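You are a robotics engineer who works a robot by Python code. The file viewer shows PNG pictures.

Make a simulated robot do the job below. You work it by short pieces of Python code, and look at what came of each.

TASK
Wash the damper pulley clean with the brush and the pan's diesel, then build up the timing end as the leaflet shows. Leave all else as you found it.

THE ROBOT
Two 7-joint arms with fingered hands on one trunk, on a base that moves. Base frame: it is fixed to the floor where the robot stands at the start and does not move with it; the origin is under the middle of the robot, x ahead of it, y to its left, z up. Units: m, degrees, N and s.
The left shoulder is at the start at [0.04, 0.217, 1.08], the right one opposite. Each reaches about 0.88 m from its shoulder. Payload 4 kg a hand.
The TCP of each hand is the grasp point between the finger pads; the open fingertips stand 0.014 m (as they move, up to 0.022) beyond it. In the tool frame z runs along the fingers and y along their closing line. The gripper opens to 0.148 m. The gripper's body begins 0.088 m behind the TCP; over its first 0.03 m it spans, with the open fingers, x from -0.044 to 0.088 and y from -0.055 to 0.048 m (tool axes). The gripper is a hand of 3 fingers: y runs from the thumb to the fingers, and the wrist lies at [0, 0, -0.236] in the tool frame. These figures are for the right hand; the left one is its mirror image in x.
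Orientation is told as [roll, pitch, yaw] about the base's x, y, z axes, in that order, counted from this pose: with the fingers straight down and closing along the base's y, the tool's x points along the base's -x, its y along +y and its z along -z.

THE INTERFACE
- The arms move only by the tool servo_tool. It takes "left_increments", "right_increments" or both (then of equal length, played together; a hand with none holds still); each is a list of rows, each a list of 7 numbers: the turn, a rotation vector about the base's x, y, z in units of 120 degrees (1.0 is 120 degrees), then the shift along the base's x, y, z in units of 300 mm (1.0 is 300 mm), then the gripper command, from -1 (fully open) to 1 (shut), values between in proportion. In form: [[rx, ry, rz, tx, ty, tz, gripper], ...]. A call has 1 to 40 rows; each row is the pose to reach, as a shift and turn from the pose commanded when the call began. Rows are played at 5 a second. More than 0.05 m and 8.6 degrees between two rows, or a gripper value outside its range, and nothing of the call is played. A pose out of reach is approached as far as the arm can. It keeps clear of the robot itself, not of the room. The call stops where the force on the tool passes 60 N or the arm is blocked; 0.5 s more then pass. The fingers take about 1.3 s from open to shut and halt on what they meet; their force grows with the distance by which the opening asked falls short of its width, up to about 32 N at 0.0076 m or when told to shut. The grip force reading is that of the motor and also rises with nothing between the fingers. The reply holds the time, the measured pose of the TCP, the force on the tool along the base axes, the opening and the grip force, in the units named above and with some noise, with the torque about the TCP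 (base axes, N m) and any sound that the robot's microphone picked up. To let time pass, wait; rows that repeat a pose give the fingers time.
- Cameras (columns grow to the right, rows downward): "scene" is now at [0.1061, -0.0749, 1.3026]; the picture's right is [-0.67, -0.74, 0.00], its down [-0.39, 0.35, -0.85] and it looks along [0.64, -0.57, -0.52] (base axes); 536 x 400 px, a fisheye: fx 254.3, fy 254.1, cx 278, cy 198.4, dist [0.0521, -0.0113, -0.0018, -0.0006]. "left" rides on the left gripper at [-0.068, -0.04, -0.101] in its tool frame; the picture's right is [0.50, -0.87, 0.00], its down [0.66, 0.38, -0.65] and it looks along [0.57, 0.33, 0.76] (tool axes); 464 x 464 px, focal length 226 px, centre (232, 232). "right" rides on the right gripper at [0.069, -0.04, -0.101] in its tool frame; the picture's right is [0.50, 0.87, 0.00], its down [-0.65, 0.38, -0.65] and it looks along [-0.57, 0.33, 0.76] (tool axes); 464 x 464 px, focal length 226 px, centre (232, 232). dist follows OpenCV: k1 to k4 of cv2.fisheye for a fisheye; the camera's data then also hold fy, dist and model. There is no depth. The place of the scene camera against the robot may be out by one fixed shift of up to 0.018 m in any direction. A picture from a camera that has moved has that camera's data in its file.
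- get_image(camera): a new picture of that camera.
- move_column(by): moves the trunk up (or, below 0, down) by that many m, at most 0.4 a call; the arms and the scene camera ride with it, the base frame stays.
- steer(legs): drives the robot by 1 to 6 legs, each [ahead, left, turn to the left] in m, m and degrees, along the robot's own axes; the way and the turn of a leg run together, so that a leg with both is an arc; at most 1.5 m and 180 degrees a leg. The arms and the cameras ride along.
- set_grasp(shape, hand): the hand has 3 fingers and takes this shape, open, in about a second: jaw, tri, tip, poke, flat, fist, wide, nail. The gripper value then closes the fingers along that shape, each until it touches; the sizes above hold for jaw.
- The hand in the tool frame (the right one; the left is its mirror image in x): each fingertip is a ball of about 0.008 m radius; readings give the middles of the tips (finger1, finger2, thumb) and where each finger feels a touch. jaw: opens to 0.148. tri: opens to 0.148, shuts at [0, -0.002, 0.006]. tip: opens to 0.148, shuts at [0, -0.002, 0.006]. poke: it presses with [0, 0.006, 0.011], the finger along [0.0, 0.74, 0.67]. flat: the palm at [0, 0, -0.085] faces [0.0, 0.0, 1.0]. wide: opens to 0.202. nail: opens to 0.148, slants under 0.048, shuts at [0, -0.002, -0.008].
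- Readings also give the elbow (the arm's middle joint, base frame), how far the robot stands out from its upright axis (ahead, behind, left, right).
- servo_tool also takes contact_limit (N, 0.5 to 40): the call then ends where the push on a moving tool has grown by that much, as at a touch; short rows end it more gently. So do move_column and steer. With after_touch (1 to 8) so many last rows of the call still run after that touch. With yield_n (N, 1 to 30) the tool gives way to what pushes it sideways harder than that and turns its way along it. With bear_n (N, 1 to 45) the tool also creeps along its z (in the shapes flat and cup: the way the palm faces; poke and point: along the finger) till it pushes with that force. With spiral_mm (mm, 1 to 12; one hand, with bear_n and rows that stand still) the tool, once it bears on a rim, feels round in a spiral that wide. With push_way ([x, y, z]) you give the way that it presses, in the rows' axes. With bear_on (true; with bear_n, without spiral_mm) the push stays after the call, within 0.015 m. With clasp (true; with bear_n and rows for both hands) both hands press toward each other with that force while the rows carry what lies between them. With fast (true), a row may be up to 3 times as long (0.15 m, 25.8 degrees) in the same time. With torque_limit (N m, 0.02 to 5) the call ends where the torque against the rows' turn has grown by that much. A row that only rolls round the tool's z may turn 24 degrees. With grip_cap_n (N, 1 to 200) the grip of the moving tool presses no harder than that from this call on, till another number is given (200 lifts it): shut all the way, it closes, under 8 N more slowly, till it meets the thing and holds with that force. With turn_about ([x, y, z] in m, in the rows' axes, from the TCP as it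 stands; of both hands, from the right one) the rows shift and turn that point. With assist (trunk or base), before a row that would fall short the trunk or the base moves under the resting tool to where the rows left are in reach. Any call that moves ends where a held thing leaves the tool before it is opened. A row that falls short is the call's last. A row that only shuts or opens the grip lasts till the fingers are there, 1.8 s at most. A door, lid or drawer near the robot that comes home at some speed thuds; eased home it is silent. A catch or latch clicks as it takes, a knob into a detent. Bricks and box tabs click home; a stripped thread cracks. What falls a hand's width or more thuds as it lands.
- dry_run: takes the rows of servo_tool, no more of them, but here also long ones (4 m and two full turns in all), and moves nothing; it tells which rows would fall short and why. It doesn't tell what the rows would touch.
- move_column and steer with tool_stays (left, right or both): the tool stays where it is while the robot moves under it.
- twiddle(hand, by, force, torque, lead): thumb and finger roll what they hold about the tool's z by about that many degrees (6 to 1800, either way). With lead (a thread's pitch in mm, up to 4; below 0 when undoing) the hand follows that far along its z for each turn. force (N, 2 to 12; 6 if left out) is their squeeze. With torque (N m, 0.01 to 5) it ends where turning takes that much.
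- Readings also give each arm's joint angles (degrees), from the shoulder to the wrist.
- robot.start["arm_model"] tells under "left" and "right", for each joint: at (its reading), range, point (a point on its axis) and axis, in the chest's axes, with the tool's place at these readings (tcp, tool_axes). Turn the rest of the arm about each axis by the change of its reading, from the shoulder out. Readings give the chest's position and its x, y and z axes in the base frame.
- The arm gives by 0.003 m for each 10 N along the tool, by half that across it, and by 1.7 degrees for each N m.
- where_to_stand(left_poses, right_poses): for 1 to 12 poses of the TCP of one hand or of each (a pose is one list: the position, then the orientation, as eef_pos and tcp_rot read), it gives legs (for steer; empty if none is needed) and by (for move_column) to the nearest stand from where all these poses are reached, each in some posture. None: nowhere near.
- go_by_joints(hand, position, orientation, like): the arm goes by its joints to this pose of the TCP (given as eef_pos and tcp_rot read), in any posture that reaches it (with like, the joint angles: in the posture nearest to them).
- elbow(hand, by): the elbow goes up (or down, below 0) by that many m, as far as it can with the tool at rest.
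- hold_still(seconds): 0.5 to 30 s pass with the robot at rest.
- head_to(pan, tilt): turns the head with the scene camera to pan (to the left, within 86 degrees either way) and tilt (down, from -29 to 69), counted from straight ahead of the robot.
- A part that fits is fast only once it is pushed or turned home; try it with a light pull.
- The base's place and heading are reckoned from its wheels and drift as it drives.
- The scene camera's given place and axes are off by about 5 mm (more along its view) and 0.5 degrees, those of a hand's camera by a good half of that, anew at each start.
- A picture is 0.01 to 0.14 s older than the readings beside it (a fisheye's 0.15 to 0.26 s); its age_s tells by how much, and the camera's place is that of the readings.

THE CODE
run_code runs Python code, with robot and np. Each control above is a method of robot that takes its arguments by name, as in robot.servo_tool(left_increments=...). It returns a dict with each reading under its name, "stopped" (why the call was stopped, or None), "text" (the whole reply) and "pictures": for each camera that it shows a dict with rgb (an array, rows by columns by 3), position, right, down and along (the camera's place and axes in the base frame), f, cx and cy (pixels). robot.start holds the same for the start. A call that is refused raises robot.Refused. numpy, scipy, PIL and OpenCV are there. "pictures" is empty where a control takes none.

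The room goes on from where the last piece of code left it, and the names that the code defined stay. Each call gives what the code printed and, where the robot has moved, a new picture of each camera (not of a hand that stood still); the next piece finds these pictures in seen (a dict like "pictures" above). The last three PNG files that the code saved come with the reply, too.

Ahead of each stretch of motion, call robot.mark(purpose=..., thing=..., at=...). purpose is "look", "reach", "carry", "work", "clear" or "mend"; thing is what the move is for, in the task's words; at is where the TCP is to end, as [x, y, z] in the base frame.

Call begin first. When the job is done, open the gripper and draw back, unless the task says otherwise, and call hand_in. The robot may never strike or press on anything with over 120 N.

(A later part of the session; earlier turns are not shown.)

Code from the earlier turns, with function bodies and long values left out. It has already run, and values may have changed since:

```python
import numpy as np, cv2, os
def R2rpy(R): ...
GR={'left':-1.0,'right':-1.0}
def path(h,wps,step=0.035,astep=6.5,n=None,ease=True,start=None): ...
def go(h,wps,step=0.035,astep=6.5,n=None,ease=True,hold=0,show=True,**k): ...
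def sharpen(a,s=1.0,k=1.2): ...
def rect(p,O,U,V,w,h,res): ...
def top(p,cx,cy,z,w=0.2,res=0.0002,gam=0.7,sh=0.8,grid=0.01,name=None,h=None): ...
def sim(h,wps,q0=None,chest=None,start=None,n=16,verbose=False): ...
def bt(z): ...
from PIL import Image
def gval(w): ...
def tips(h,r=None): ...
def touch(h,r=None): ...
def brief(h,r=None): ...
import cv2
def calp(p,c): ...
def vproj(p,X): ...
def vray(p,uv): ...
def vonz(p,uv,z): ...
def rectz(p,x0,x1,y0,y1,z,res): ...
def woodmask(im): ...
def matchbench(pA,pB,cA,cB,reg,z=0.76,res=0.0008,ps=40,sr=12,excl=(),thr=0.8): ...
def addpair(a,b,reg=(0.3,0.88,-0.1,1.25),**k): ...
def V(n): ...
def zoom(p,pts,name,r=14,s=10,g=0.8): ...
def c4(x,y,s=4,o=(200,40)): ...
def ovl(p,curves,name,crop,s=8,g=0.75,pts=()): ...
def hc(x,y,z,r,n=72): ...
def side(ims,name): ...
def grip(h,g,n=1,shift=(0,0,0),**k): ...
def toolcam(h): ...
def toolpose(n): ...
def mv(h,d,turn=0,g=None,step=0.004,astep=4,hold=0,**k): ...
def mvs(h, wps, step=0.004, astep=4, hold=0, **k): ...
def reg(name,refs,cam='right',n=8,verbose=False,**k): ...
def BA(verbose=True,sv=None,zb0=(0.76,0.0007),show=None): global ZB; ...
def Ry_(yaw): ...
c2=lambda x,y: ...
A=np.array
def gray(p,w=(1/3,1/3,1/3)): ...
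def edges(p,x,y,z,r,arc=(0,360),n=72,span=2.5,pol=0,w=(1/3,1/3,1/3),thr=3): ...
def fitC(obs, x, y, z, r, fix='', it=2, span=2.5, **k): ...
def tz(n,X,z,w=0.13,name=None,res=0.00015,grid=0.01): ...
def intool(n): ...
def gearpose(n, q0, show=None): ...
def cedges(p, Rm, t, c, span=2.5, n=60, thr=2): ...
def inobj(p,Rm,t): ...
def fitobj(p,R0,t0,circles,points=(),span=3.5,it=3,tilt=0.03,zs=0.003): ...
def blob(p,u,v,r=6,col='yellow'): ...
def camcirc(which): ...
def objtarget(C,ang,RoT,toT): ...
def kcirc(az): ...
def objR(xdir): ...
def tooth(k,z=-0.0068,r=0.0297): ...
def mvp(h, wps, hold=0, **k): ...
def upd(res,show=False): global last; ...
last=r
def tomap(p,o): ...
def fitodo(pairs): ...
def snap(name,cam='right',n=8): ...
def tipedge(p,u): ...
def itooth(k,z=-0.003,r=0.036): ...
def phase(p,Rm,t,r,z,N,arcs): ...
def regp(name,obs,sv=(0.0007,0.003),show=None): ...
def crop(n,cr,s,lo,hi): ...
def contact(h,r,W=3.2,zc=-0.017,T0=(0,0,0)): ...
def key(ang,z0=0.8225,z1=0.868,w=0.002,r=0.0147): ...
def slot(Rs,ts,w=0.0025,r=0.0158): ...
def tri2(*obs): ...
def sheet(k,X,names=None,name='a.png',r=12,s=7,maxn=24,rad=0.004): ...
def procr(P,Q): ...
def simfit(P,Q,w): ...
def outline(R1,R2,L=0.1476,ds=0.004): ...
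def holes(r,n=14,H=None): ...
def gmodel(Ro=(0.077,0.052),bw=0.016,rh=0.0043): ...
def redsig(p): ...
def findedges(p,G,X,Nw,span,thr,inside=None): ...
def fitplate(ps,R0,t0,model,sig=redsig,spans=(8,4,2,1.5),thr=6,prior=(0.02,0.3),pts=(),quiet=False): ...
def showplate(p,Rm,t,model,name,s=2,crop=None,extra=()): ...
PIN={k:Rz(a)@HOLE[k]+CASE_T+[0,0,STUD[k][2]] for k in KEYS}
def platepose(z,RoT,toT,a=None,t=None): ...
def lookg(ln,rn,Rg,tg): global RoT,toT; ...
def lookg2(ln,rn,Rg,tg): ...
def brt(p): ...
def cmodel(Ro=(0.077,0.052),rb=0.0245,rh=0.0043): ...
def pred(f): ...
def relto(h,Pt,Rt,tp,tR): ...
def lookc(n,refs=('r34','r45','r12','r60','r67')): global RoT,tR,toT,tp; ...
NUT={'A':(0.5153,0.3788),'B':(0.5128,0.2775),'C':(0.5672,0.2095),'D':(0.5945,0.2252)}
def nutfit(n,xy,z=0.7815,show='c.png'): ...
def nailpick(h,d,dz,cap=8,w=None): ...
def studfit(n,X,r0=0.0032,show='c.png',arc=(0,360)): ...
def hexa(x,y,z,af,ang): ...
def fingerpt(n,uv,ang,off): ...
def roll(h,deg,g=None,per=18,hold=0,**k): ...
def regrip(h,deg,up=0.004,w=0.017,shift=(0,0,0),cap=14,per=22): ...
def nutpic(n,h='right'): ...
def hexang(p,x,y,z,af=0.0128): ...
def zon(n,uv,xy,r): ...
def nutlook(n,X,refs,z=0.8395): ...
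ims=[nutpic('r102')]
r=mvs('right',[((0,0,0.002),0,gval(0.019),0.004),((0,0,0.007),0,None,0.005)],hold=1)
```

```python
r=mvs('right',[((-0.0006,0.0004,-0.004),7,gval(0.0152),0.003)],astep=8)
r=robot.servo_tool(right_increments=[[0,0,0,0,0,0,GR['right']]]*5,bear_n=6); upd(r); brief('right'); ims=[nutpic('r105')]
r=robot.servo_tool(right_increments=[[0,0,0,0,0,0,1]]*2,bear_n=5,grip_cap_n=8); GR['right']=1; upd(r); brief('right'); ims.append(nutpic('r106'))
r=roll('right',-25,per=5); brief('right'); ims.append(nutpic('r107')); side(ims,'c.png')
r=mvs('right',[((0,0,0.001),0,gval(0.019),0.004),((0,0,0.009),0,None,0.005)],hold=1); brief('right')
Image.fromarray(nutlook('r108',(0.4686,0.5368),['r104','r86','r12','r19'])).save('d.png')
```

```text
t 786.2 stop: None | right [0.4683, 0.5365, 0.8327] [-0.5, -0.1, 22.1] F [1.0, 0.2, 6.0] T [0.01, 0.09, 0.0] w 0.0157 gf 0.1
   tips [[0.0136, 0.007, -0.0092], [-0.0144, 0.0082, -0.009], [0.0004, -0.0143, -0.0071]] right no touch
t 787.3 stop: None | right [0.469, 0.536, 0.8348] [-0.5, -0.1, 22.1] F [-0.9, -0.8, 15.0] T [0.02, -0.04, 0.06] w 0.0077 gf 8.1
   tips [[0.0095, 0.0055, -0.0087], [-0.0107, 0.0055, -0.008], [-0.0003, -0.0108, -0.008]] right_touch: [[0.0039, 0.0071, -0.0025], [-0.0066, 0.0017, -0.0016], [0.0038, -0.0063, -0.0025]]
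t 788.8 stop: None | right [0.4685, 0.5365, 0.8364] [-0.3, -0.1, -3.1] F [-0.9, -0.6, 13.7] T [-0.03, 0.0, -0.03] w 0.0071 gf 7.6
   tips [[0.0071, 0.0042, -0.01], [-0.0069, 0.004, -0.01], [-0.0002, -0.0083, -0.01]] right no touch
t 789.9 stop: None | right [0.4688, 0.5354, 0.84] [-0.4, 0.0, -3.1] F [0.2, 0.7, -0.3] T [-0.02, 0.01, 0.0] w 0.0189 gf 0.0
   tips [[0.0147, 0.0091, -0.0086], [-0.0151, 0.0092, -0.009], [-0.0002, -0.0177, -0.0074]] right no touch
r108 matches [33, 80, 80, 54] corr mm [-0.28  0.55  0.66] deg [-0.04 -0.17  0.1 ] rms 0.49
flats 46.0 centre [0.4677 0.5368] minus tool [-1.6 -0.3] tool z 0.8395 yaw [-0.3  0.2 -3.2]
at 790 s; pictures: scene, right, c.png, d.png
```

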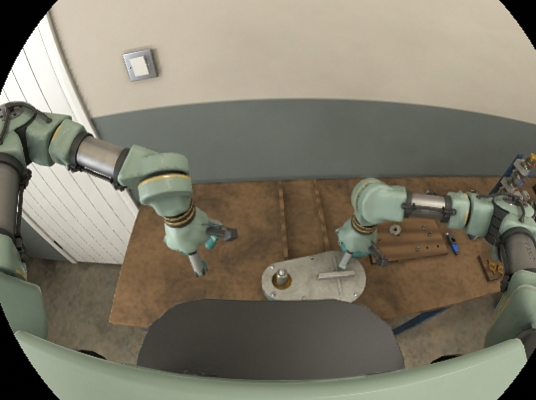

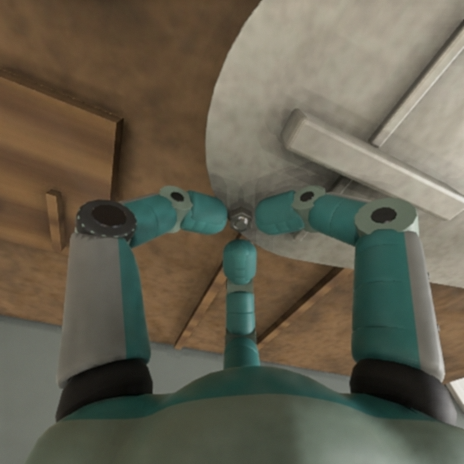

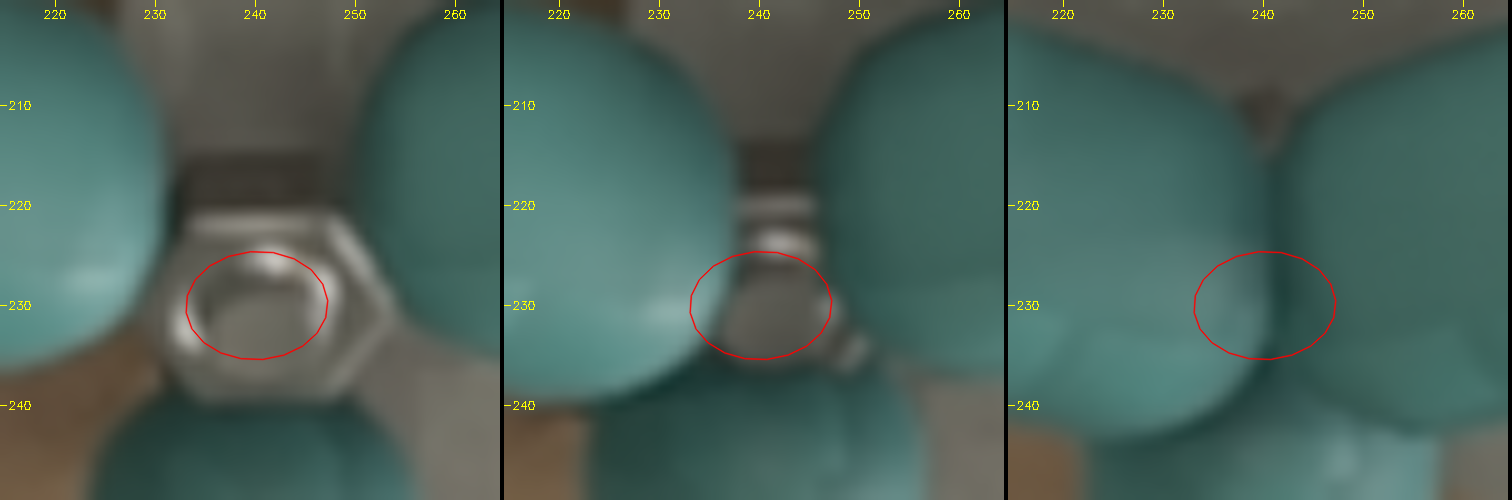

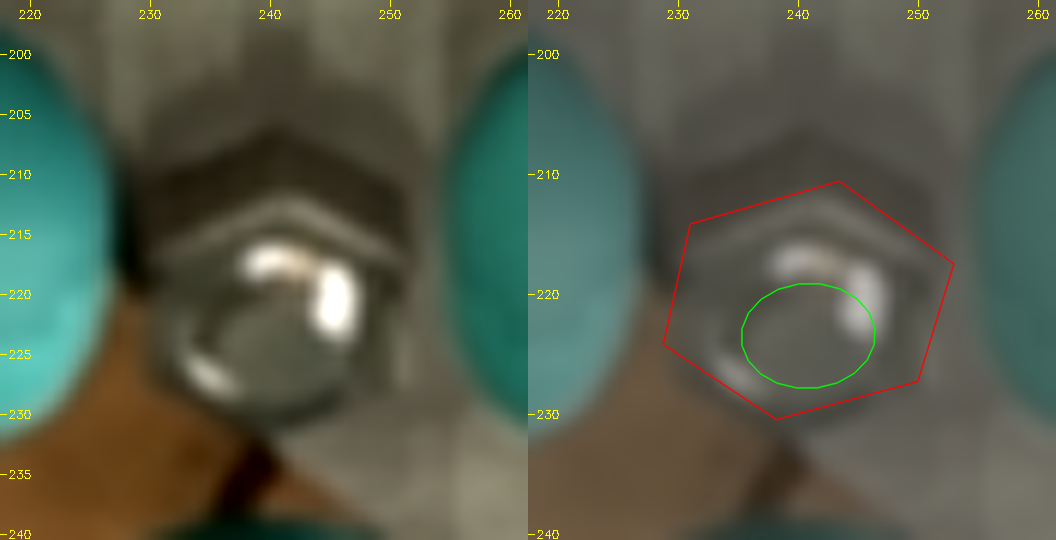

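```python
robot.mark(purpose='reach',thing='cover nut',at=[0.5125,0.276,0.775])
B=NUT['B']
r=go('right',[((0.470,0.532,0.858),[0,0,0],gval(0.025)),((0.49,0.44,0.862),[0,0,22],None),((B[0]-0.0003,B[1]+0.004,0.815),[0,0,49],None),((B[0]-0.0003,B[1]-0.001,0.79),[0,0,49],None)],step=0.035,astep=7,show=False); brief('right'); print(last['right_joint angles'])
tp,tR=reg('r109',['r70','r35','r36','r37','r0','r1']); print(tp,R2rpy(tR))
q=nutfit('r109',B)
```

```text
t 793.2 stop: None | right [0.513, 0.2764, 0.7889] [0.0, 0.0, 49.0] F [-0.3, 0.8, -0.5] T [-0.04, -0.01, 0.02] w 0.0235 gf 0.1
   tips [[0.017, 0.0097, -0.0079], [-0.0168, 0.0097, -0.0084], [-0.0002, -0.0208, -0.0083]] right no touch
[55.0, 60.3, -82.0, 77.7, 98.5, -75.8, -97.8]
r109 matches [30, 30, 7, 7, 16, 10] corr mm [0.56 0.71 0.87] deg [-0.03 -0.03 -0.08] rms 1.71
[0.5132 0.2781 0.7885] [-0.0417  0.0719 48.9916]
nut [0.5119 0.2782 0.7815 0.004 ] [60] 0.08 minus tool [-1.3  0.2]
at 793 s; pictures: scene, right, c.png
```

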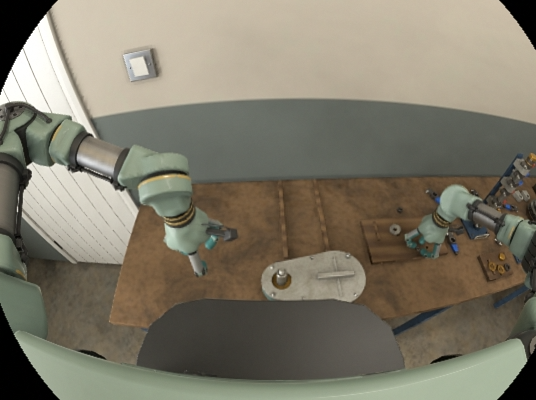

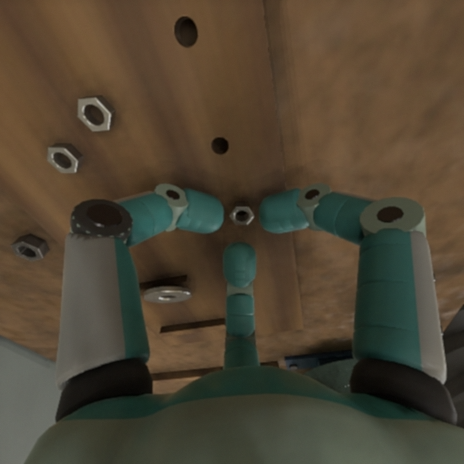

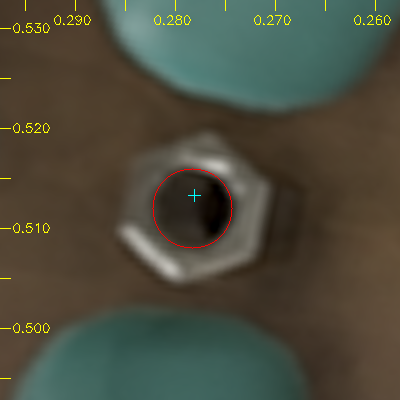

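```python
ok=nailpick('right',(-0.0013,0.0002),0.0135)
X=PIN['stud1']; print(X)
if ok:
    robot.mark(purpose='carry',thing='cover nut',at=[0.355,0.529,0.842])
    r=mvs('right',[((0,0,0.016),0,None,0.008)]); brief('right'); Image.fromarray(nutpic('r110')).save('c.png')
    for y0 in [170,150]:
        wps=[((0.50,0.31,0.85),[0,0,65],None),((0.38,0.48,0.875),[0,0,y0-25],None),((X[0]-0.0005,X[1]-0.0012,0.865),[0,0,y0],None),((X[0]-0.0005,X[1]-0.0012,0.853),[0,0,y0],None)]
        w2=wps+[((X[0],X[1],0.835),[0,0,y0-100],None),(None,[0,0,y0-200],None),(None,[0,0,y0-300],None)]
        print(robot.dry_run(right_increments=path('right',w2,step=0.05,astep=15))['text'].split('\n')[0]); sim('right',wps)
```

```text
t 795.1 stop: stopped in row 6 (right hand): the force on the tool changed by as much as was asked; the commanded pose now lies on the row's line, as far along as the tool got | right [0.5116, 0.2765, 0.7761] [-0.1, 0.0, 49.0] F [-0.9, -0.3, 0.4] T [0.01, -0.01, 0.01] w 0.0243 gf 0.1
   tips [[0.017, 0.0097, -0.0079], [-0.017, 0.0095, -0.0088], [-0.0002, -0.0208, -0.0083]] right_touch: [-, -, [0.0003, -0.0197, 0.0003]]
   | stopped in row 6 (right hand): the force on the tool changed by as much as was asked; the commanded pose now lies on the row's line, as far along as the tool got
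t 796.6 stop: None | right [0.5104, 0.2776, 0.7743] [-0.1, 0.0, 49.0] F [1.3, 0.4, 0.9] T [0.0, 0.01, -0.03] w 0.0112 gf 8.1
   tips [[0.0099, 0.006, -0.0089], [-0.0109, 0.0064, -0.009], [-0.0004, -0.0112, -0.0089]] right_touch: [[0.0061, 0.0031, -0.0066], [-0.0056, 0.0031, -0.0077], [0.0, -0.0074, -0.0082]]
[0.3554 0.5301 0.842 ]
t 797.5 stop: None | right [0.5105, 0.2784, 0.7893] [-0.1, 0.0, 49.0] F [0.3, -0.6, -0.4] T [0.01, -0.02, 0.02] w 0.0111 gf 8.2
   tips [[0.0099, 0.006, -0.0089], [-0.0109, 0.0064, -0.009], [-0.0004, -0.0112, -0.0089]] right_touch: [[0.0056, 0.0028, -0.006], [-0.0057, 0.0035, -0.0069], [-0.0005, -0.0075, -0.0073]]
every row is in reach
right end q [  57.   52.  -91.  133.   88. -102. -144.] el [0.302 0.258 1.131] short 0.0 {'leaflet': 0.91, 'post': 0.413, 'pattern': 0.219}
right hand would fall short: row 28, 29 (row 28: joint 3, 7 at its end (1 is at the shoulder); short by 0.001 m and 15.0 degrees; another posture of the arm reaches the last pose; with assist the robot looks for a place from which the rows are in reach)
right end q [  57.   52.  -91.  133.   88. -102. -124.] el [0.303 0.258 1.132] short 0.0 {'leaflet': 0.908, 'post': 0.411, 'pattern': 0.217}
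at 797 s; pictures: scene, right, c.png
```

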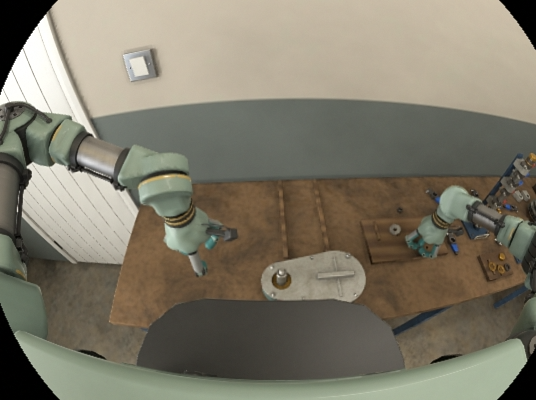

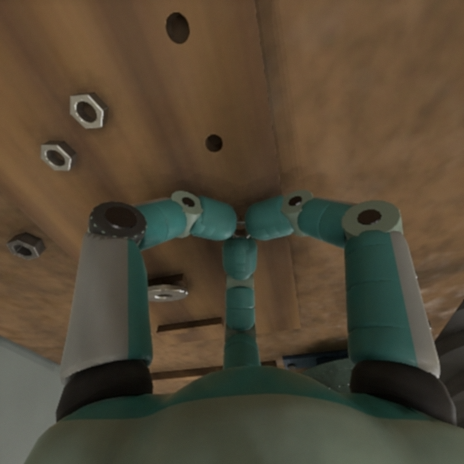

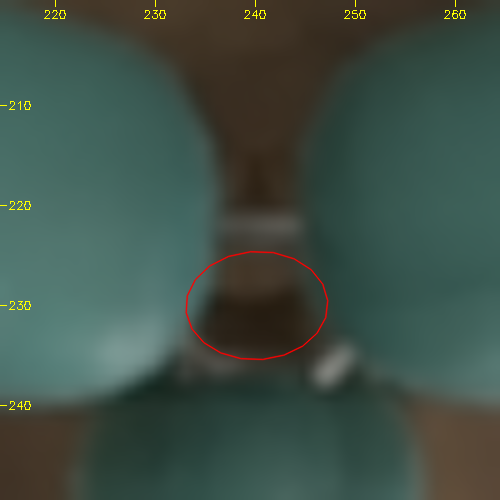

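```python
y0=175
wps=[((0.50,0.31,0.85),[0,0,65],None),((0.38,0.48,0.875),[0,0,y0-25],None),((X[0]-0.0005,X[1]-0.0012,0.865),[0,0,y0],None),((X[0]-0.0005,X[1]-0.0012,0.853),[0,0,y0],None)]
r=go('right',wps,step=0.025,astep=7.5,show=False); brief('right'); print(last['right_joint angles'])
tp,tR=reg('r111',['r59','r60','r72','r19','r14','r34']); print(tp,R2rpy(tR))
q=studfit('r111',X)
```

```text
t 802.5 stop: None | right [0.3541, 0.5274, 0.8532] [0.0, -0.3, 174.8] F [0.7, 0.1, 0.1] T [-0.01, 0.0, 0.02] w 0.0103 gf 8.0
   tips [[0.0099, 0.0048, -0.0092], [-0.0109, 0.0064, -0.009], [-0.0004, -0.0112, -0.0089]] right_touch: [[0.0055, 0.0014, -0.0037], [-0.0055, 0.0026, -0.0023], [-0.0002, -0.0076, -0.0036]]
[55.6, 51.8, -89.7, 134.2, 88.5, -103.7, -147.8]
r111 matches [24, 0, 0, 0, 7, 0] corr mm [-0.63  0.25  0.21] deg [-0.08 -0.11  0.01] rms 1.1
[0.3541 0.5266 0.853 ] [ -0.0717  -0.312  174.6446]
stud [0.3555 0.5288 0.842  0.0032] [59] 0.23 map minus axis [1.4 3.5] fit minus axis [1.4 2.2]
at 803 s; pictures: scene, right, c.png
```

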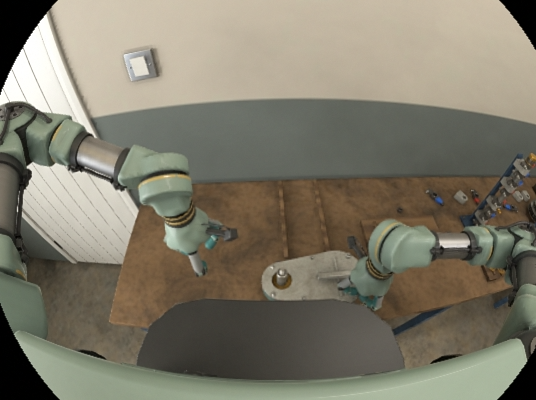

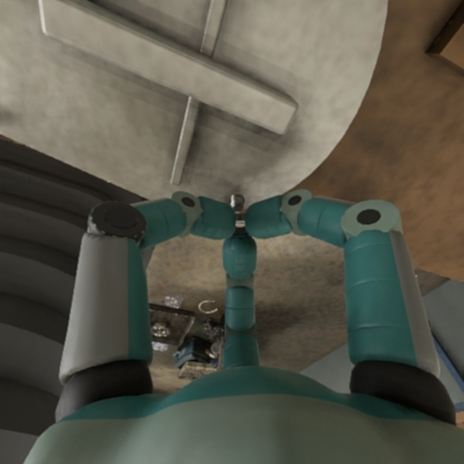

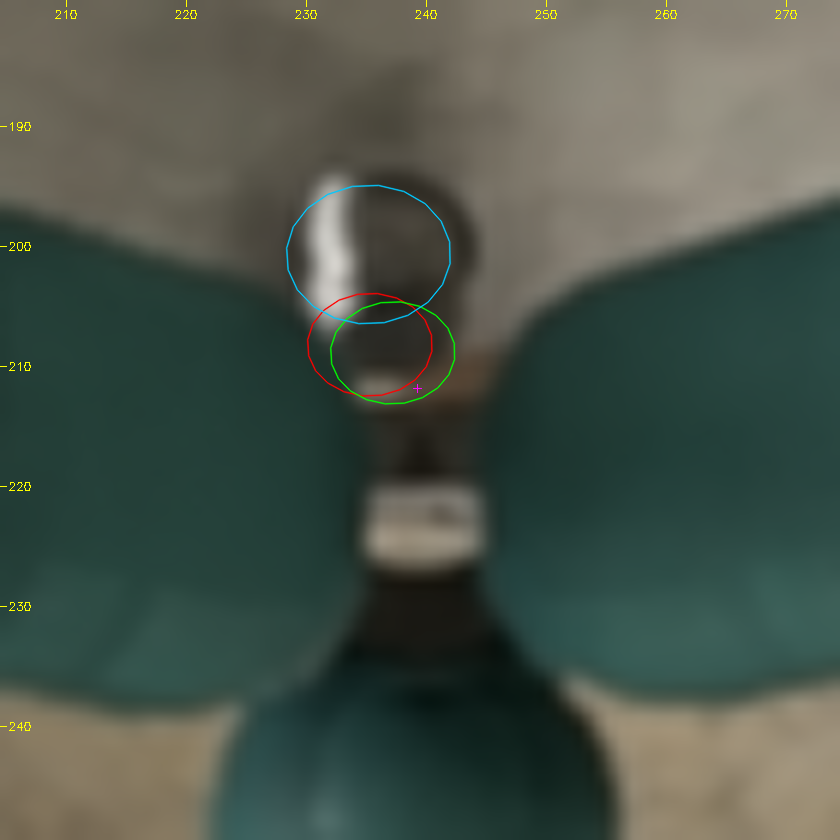

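```python
robot.mark(purpose='work',thing='cover nut',at=[0.3563,0.530,0.835])
r=mvs('right',[((0.0022,0.0026,-0.006),0,None,0.004),((0.0022,0.0026,-0.017),0,None,0.002)],contact_limit=2.5); brief('right')
def nutpic(n,h='right'):
    snap(n,h); return ovl(intool(n),[hc(0,0,-0.0065,0.004,20)],None,(217,196,263,246),s=10,g=0.8)
ims=[nutpic('r112')]
r=roll('right',-300,per=15,bear_n=2.5,grip_cap_n=10); brief('right'); ims.append(nutpic('r113')); side(ims,'c.png')
```

```text
t 804.4 stop: stopped in row 7 (right hand): the force on the tool changed by as much as was asked; the commanded pose now lies on the row's line, as far along as the tool got | right [0.3566, 0.5306, 0.843] [0.0, -0.4, 174.8] F [0.3, 0.0, 0.0] T [0.01, 0.0, -0.02] w 0.011 gf 7.9
   tips [[0.0099, 0.0048, -0.0092], [-0.0109, 0.0064, -0.009], [-0.0004, -0.0112, -0.0089]] right_touch: [[0.0055, 0.0025, -0.0038], [-0.006, 0.0031, -0.0034], [0.0002, -0.0072, -0.0048]]
   | stopped in row 7 (right hand): the force on the tool changed by as much as was asked; the commanded pose now lies on the row's line, as far along as the tool got
t 809.0 stop: None | right [0.3549, 0.5296, 0.8391] [-0.3, -0.4, -125.4] F [-2.9, -2.1, 0.6] T [-0.01, -0.01, -0.01] w 0.0102 gf 9.4
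   tips [[0.0106, 0.005, -0.0088], [-0.011, 0.0047, -0.0096], [-0.0004, -0.0112, -0.0089]] right_touch: [[0.0061, 0.0025, -0.003], [-0.0061, 0.0024, -0.0028], [0.0009, -0.0067, -0.0007]]
at 809 s; pictures: scene, right, c.png
```

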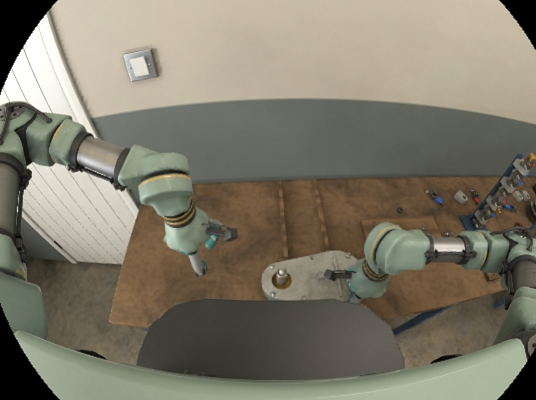

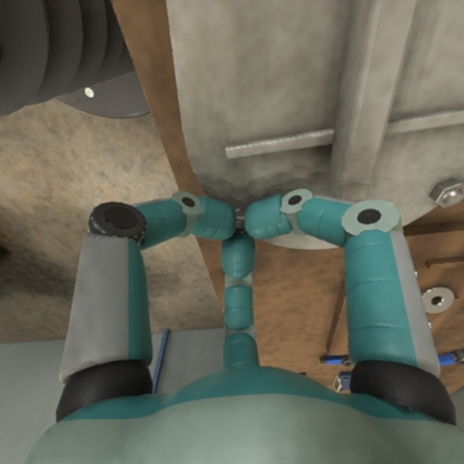

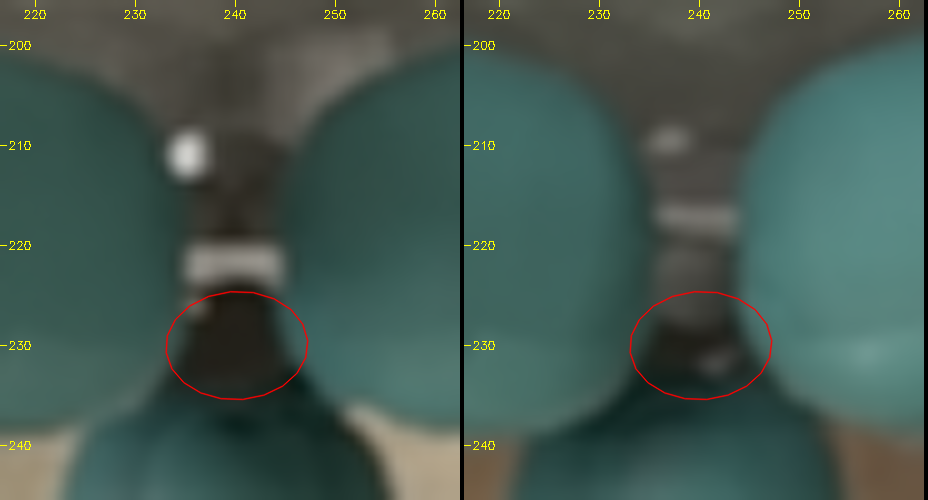

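```python
def rewind(h,deg,shift=(0,0,0),up=0.0,w=0.017,per=22):
    g=gval(w); n=max(1,int(np.ceil(abs(deg)/per))); s=A(shift,float); m=A([s[0],s[1],up])
    rows=[[0,0,0,0,0,0,g],[0,0,0,*(m/0.3),g]]
    rows+=[[0,0,deg/120*(i+1)/n,*(m/0.3),g] for i in range(n)]
    rows.append([0,0,deg/120,*(s/0.3),g])
    r=robot.servo_tool(**{h+'_increments':rows}); GR[h]=g; return upd(r)
r=rewind('right',300,(-0.001,-0.0007,-0.0042)); brief('right')
snap('r114','right'); Image.fromarray(np.hstack([crop('r114',(217,200,263,246),12,20,150),ovl(intool('r114'),[hc(0,0,-0.0075,0.0032,20),hexa(0,0,-0.0075,0.0128,30)],None,(217,200,263,246),s=12,g=0.8)])).save('c.png')
```

```text
t 813.5 stop: None | right [0.3558, 0.5303, 0.8354] [0.1, -0.1, 174.9] F [0.5, -0.2, 0.4] T [-0.03, -0.01, 0.01] w 0.0166 gf 0.0
   tips [[0.0137, 0.0077, -0.0088], [-0.0138, 0.0088, -0.0076], [0.0002, -0.0163, -0.0075]] right no touch
at 814 s; pictures: scene, right, c.png
```

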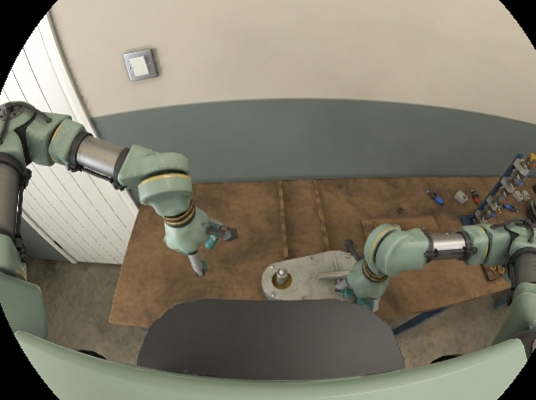

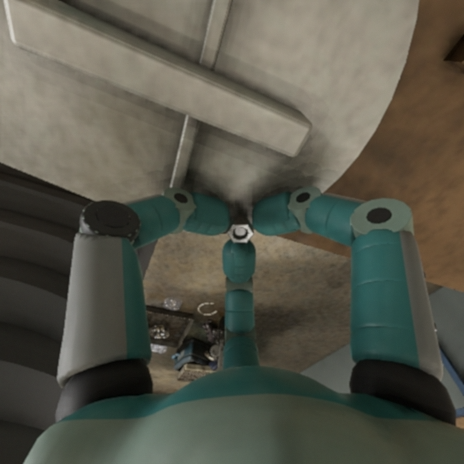

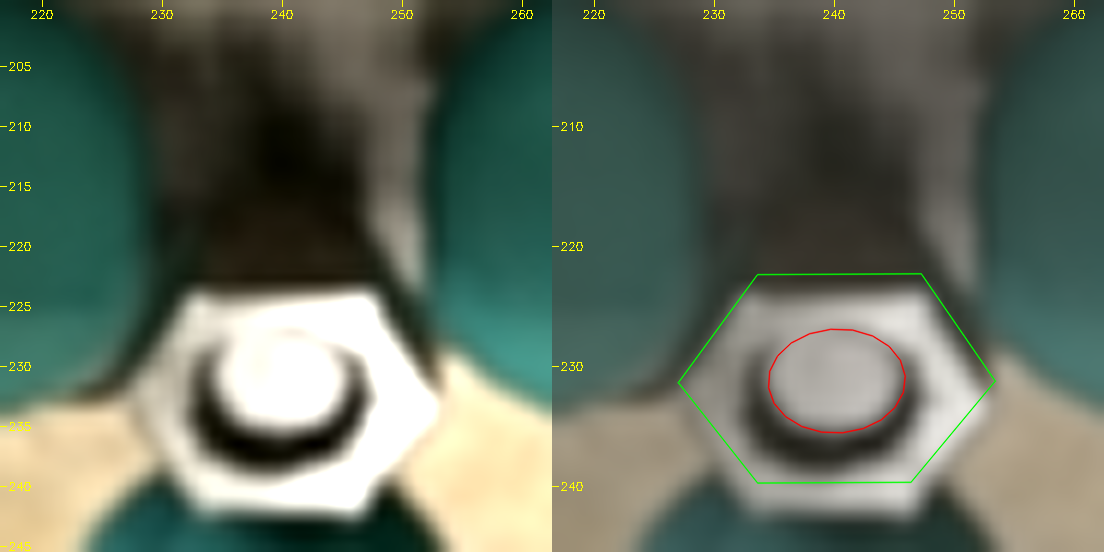

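```python
ims=[]
r=grip('right',1,1,grip_cap_n=12)
for i in range(3):
    r=roll('right',-300,per=20); brief('right'); ims.append(nutpic('r%d'%(115+i)))
    if r['stopped']: break
    if i<2: r=regrip('right',300,up=0.003,cap=12)
side(ims,'c.png')
```

```text
t 818.7 stop: None | right [0.3552, 0.529, 0.8346] [-0.2, -0.2, -124.8] F [0.7, 1.0, -0.3] T [-0.03, 0.02, 0.03] w 0.008 gf 8.4
   tips [[0.0105, 0.006, -0.0079], [-0.0111, 0.0053, -0.0081], [-0.0005, -0.0123, -0.0085]] right_touch: [[0.006, 0.0026, -0.0075], [-0.0065, 0.0031, -0.0083], [-0.0004, -0.0069, -0.0085]]
t 828.2 stop: None | right [0.3556, 0.5299, 0.8363] [-0.1, -0.3, -124.7] F [-2.5, 0.5, 3.2] T [0.05, 0.0, 0.03] w 0.0091 gf 12.1
   tips [[0.0094, 0.0061, -0.0082], [-0.0091, 0.0051, -0.0082], [0.0002, -0.0119, -0.009]] right_touch: [[0.0051, 0.0029, -0.0043], [-0.0062, 0.0024, -0.0038], [0.0002, -0.0072, -0.0037]]
t 838.7 stop: None | right [0.3565, 0.5293, 0.8358] [-0.3, -0.2, -125.0] F [-1.8, -2.0, -0.8] T [0.01, 0.0, 0.01] w 0.0084 gf 11.4
   tips [[0.0104, 0.0054, -0.0093], [-0.0108, 0.0057, -0.0099], [0.0002, -0.0119, -0.009]] right_touch: [[0.0049, 0.0025, -0.0034], [-0.0061, 0.003, -0.0035], [0.0004, -0.0071, -0.0029]]
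at 839 s; pictures: scene, right, c.png
```

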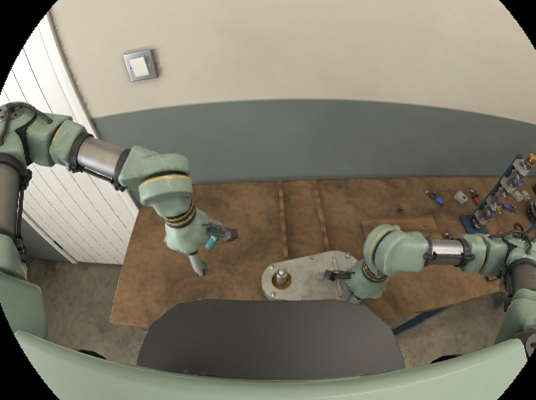

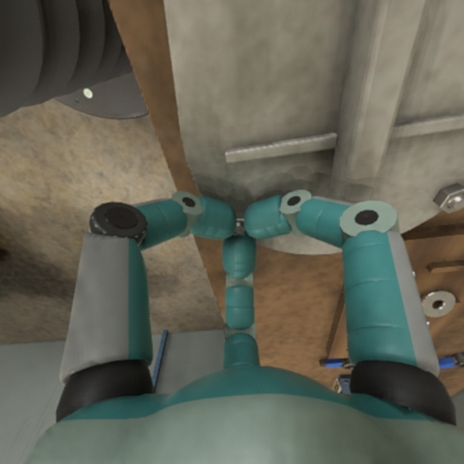

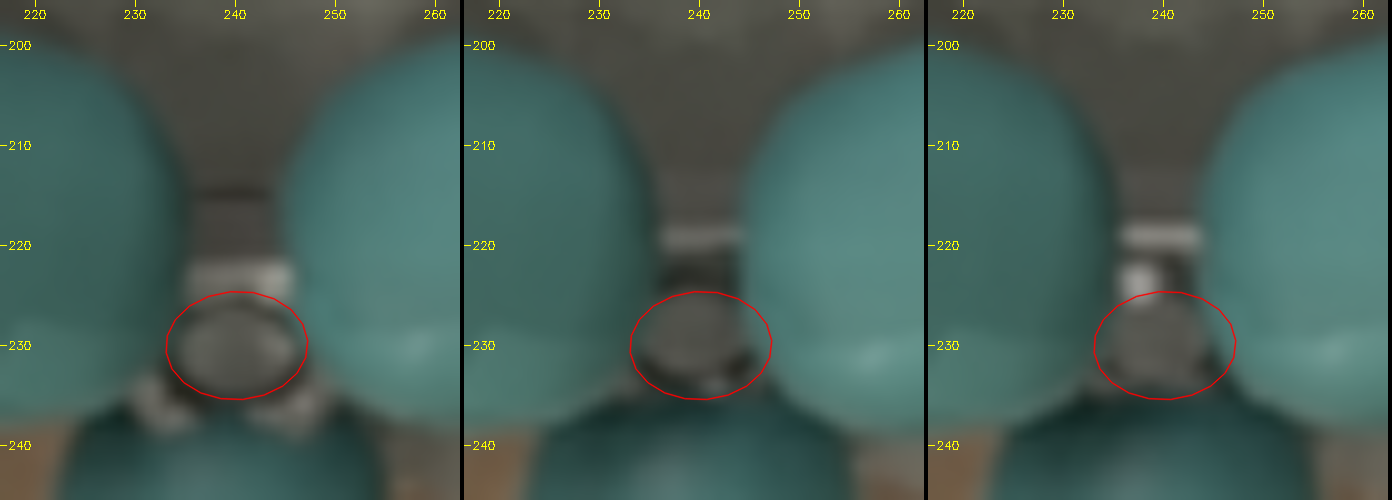

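```python
r=regrip('right',240,up=0.003,shift=(-0.0003,-0.0002,-0.0006),cap=12); brief('right'); ims=[nutpic('r118')]
r=roll('right',-250,per=16); brief('right'); ims.append(nutpic('r119'))
side(ims,'c.png')
```

```text
t 844.5 stop: None | right [0.3545, 0.5298, 0.835] [0.2, -0.2, 115.1] F [-2.3, -0.3, 3.2] T [-0.02, 0.0, -0.03] w 0.0088 gf 9.1
   tips [[0.0111, 0.0056, -0.0083], [-0.0105, 0.0061, -0.0089], [-0.0004, -0.0109, -0.0091]] right_touch: [[0.0063, 0.005, -0.0036], [-0.0059, 0.0028, -0.0043], [0.0004, -0.0059, -0.0044]]
t 848.2 stop: None | right [0.3551, 0.5287, 0.8356] [-0.3, -0.4, -135.2] F [-2.1, 0.0, 1.2] T [-0.02, -0.02, 0.0] w 0.0085 gf 11.1
   tips [[0.0111, 0.0056, -0.0083], [-0.0102, 0.0053, -0.0083], [0.0002, -0.0114, -0.009]] right_touch: [[0.0058, 0.0037, -0.0031], [-0.006, 0.002, -0.0028], [0.0009, -0.007, -0.0036]]
at 848 s; pictures: scene, right, c.png
```

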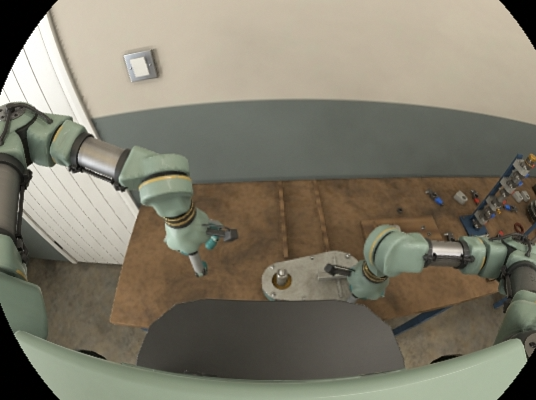

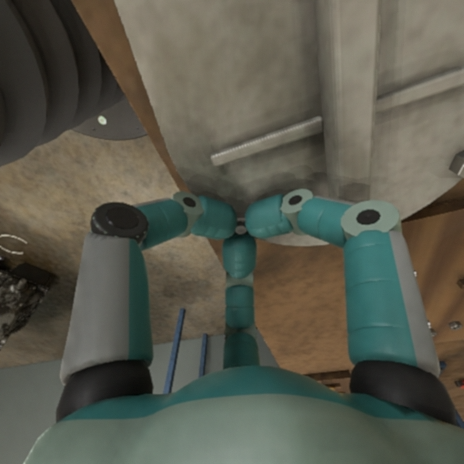

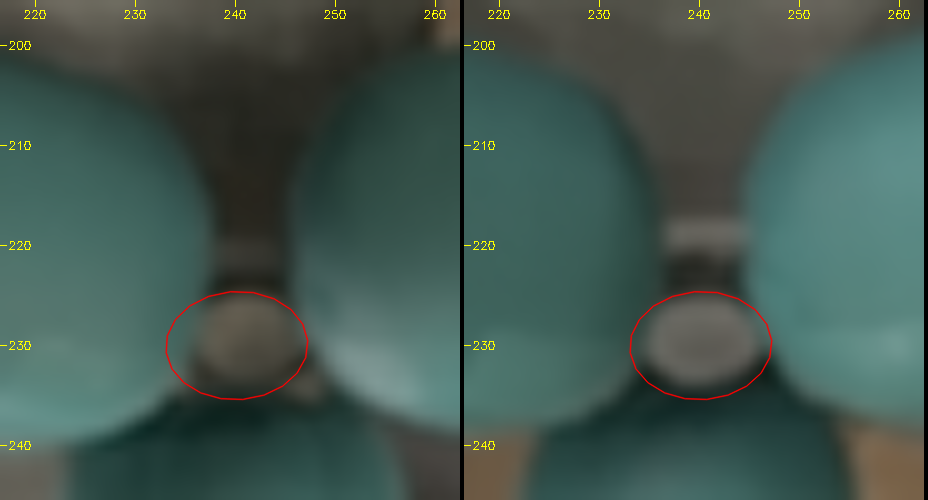

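```python
r=regrip('right',240,up=0.003,shift=(-0.0003,0,-0.0007),cap=12); brief('right'); ims=[nutpic('r120')]
r=roll('right',-210,per=10,torque_limit=0.08); brief('right'); ims.append(nutpic('r121'))
side(ims,'c.png')
```

```text
t 853.1 stop: None | right [0.3549, 0.5302, 0.8333] [0.0, -0.4, 105.0] F [-0.3, -0.7, 0.9] T [0.01, 0.02, 0.03] w 0.0066 gf 9.1
   tips [[0.0094, 0.0056, -0.007], [-0.0106, 0.0058, -0.0085], [0.0002, -0.0114, -0.009]] right_touch: [[0.0062, 0.0008, 0.0001], [-0.0054, 0.0031, -0.0018], [0.0003, -0.0068, -0.0015]]
t 857.9 stop: None | right [0.3548, 0.5303, 0.8375] [-0.1, -0.1, -105.2] F [-0.9, 0.1, 13.0] T [0.0, 0.02, 0.01] w 0.0031 gf 5.3
   tips [[0.0058, 0.0011, -0.0098], [-0.005, 0.0034, -0.0111], [-0.0008, -0.0086, -0.0102]] right_touch: [-, [-0.0008, 0.0018, -0.0049], [0.0011, -0.004, -0.0055]]
at 858 s; pictures: scene, right, c.png
```

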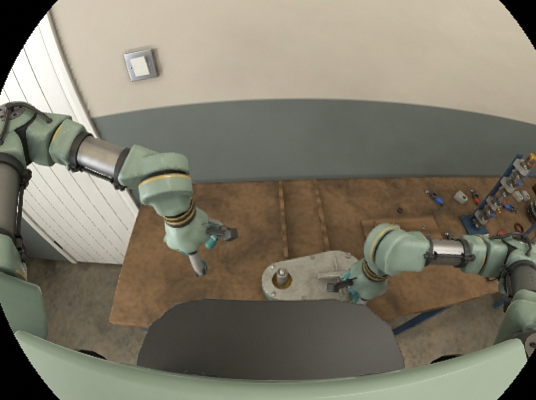

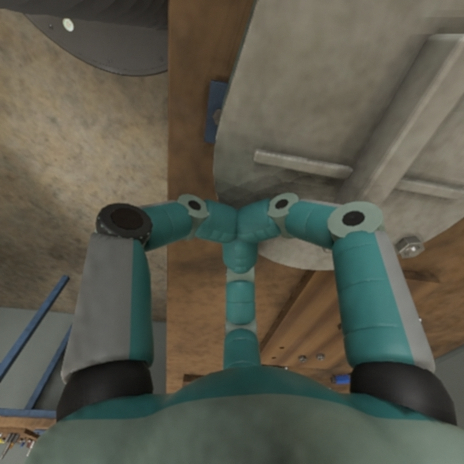

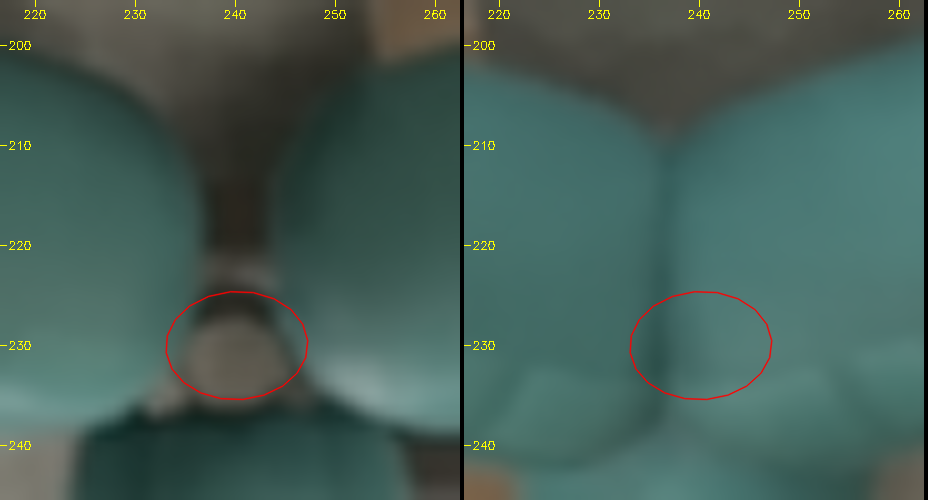

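```python
r=mvs('right',[((0,0,0.002),0,gval(0.018),0.004),((0,0,0.005),0,None,0.005)],hold=1); brief('right')
def nutlook2(n,z=0.8395,cover=0.8337):
    snap(n,'right'); p=intool(n); zt=last['right_eef_pos'][2]-z
    q=dict(p); im=rect({**p,'rgb':sharpen(np.asarray(p['rgb']),1.0,1.0)},[0.012,0.012,zt],[0,-1,0],[-1,0,0],0.024,0.024,0.00005) if False else None
    t=top(V(n),*toolpose(n)[0][:2],z,w=0.026,res=0.00005,gam=1.0,sh=1.0,grid=None).astype(np.float32); lo,hi=np.percentile(t[100:420,100:420],[1,98]); t=(255*np.clip((t-lo)/(hi-lo),0,1)).astype(np.uint8).copy()
    for a in range(0,360,10):
        e=A([-np.sin(np.radians(a)),-np.cos(np.radians(a))]); cv2.line(t,tuple((260+e*235).astype(int).tolist()),tuple((260+e*(250 if a%30 else 258)).astype(int).tolist()),(255,255,0),1)
    c=crop(n,(218,198,262,241),12,lo,hi); return np.hstack([np.pad(c,((0,t.shape[0]-c.shape[0]),(0,0),(0,0))),t])
Image.fromarray(nutlook2('r122')).save('d.png')
```

```text
t 859.2 stop: None | right [0.3552, 0.53, 0.8388] [-0.1, -0.1, -104.9] F [0.7, -0.1, 0.5] T [0.0, -0.03, -0.03] w 0.0183 gf 0.0
   tips [[0.0144, 0.0096, -0.0084], [-0.0155, 0.0081, -0.0084], [0.0008, -0.0169, -0.0078]] right no touch
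at 859 s; pictures: scene, right, d.png
```

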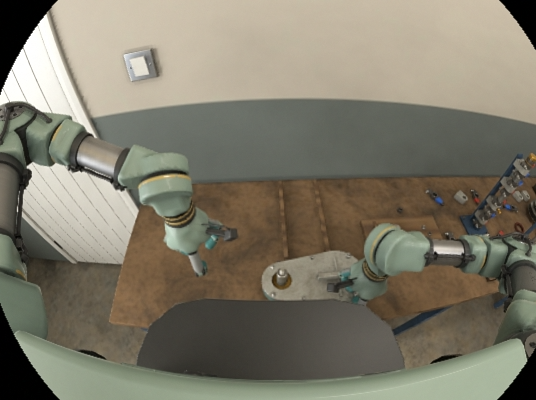

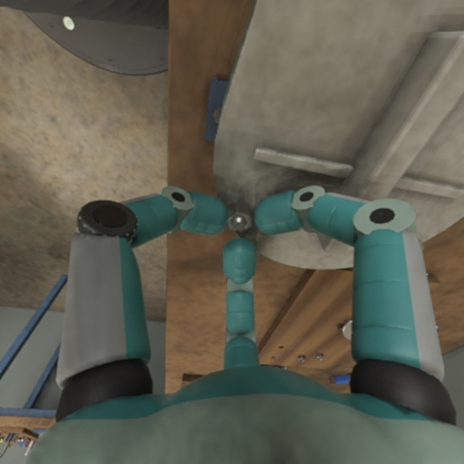

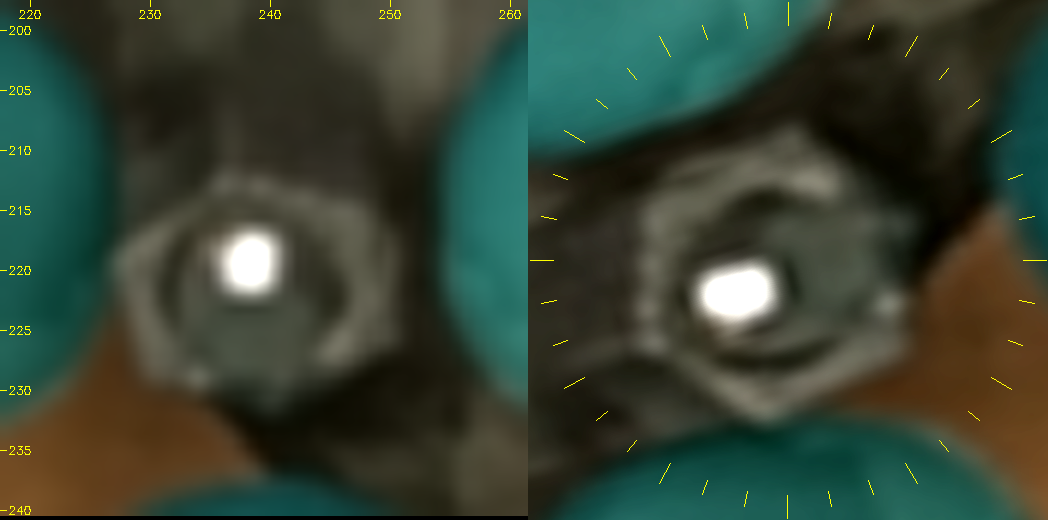

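```python
r=rewind('right',99,(0.0003,0,-0.0045),w=0.0155)
r=robot.servo_tool(right_increments=[[0,0,0,0,0,0,GR['right']]]*4,bear_n=4); upd(r); brief('right'); ims=[nutpic('r123')]
r=robot.servo_tool(right_increments=[[0,0,0,0,0,0,1]]*2,bear_n=4,grip_cap_n=10); GR['right']=1; upd(r); brief('right'); ims.append(nutpic('r124'))
r=roll('right',-30,per=6); brief('right'); ims.append(nutpic('r125')); side(ims,'c.png')
r=mvs('right',[((0,0,0.001),0,gval(0.019),0.004),((0,0,0.009),0,None,0.005)],hold=1); brief('right')
Image.fromarray(nutlook2('r126')).save('d.png')
```

```text
t 862.2 stop: None | right [0.3557, 0.5294, 0.8322] [-0.1, 0.0, -5.9] F [-0.4, -0.4, 4.6] T [0.02, -0.01, -0.01] w 0.0155 gf 0.2
   tips [[0.0136, 0.0077, -0.0079], [-0.0142, 0.0078, -0.0076], [0.0004, -0.0151, -0.0073]] right no touch
t 863.3 stop: None | right [0.3563, 0.5294, 0.8343] [-0.1, 0.0, -5.9] F [-0.6, -1.3, 4.8] T [-0.05, 0.02, 0.02] w 0.0081 gf 7.8
   tips [[0.0099, 0.0066, -0.0087], [-0.0105, 0.0061, -0.0086], [-0.0002, -0.012, -0.0072]] right no touch
t 864.9 stop: None | right [0.3522, 0.5304, 0.8365] [-0.3, -0.1, -35.8] F [-7.2, 2.2, 12.7] T [0.09, 0.05, 0.0] w 0.0056 gf 10.0
   tips [[0.0067, 0.0015, -0.0111], [-0.004, 0.0017, -0.013], [-0.0006, -0.0074, -0.0103]] right no touch
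t 866.2 stop: None | right [0.3559, 0.529, 0.84] [-0.4, -0.1, -35.9] F [-0.9, -0.6, -0.4] T [-0.01, 0.02, 0.03] w 0.0188 gf 0.0
   tips [[0.0156, 0.0081, -0.008], [-0.0148, 0.009, -0.0077], [-0.0008, -0.0181, -0.0076]] right no touch
at 866 s; pictures: scene, right, c.png, d.png
```

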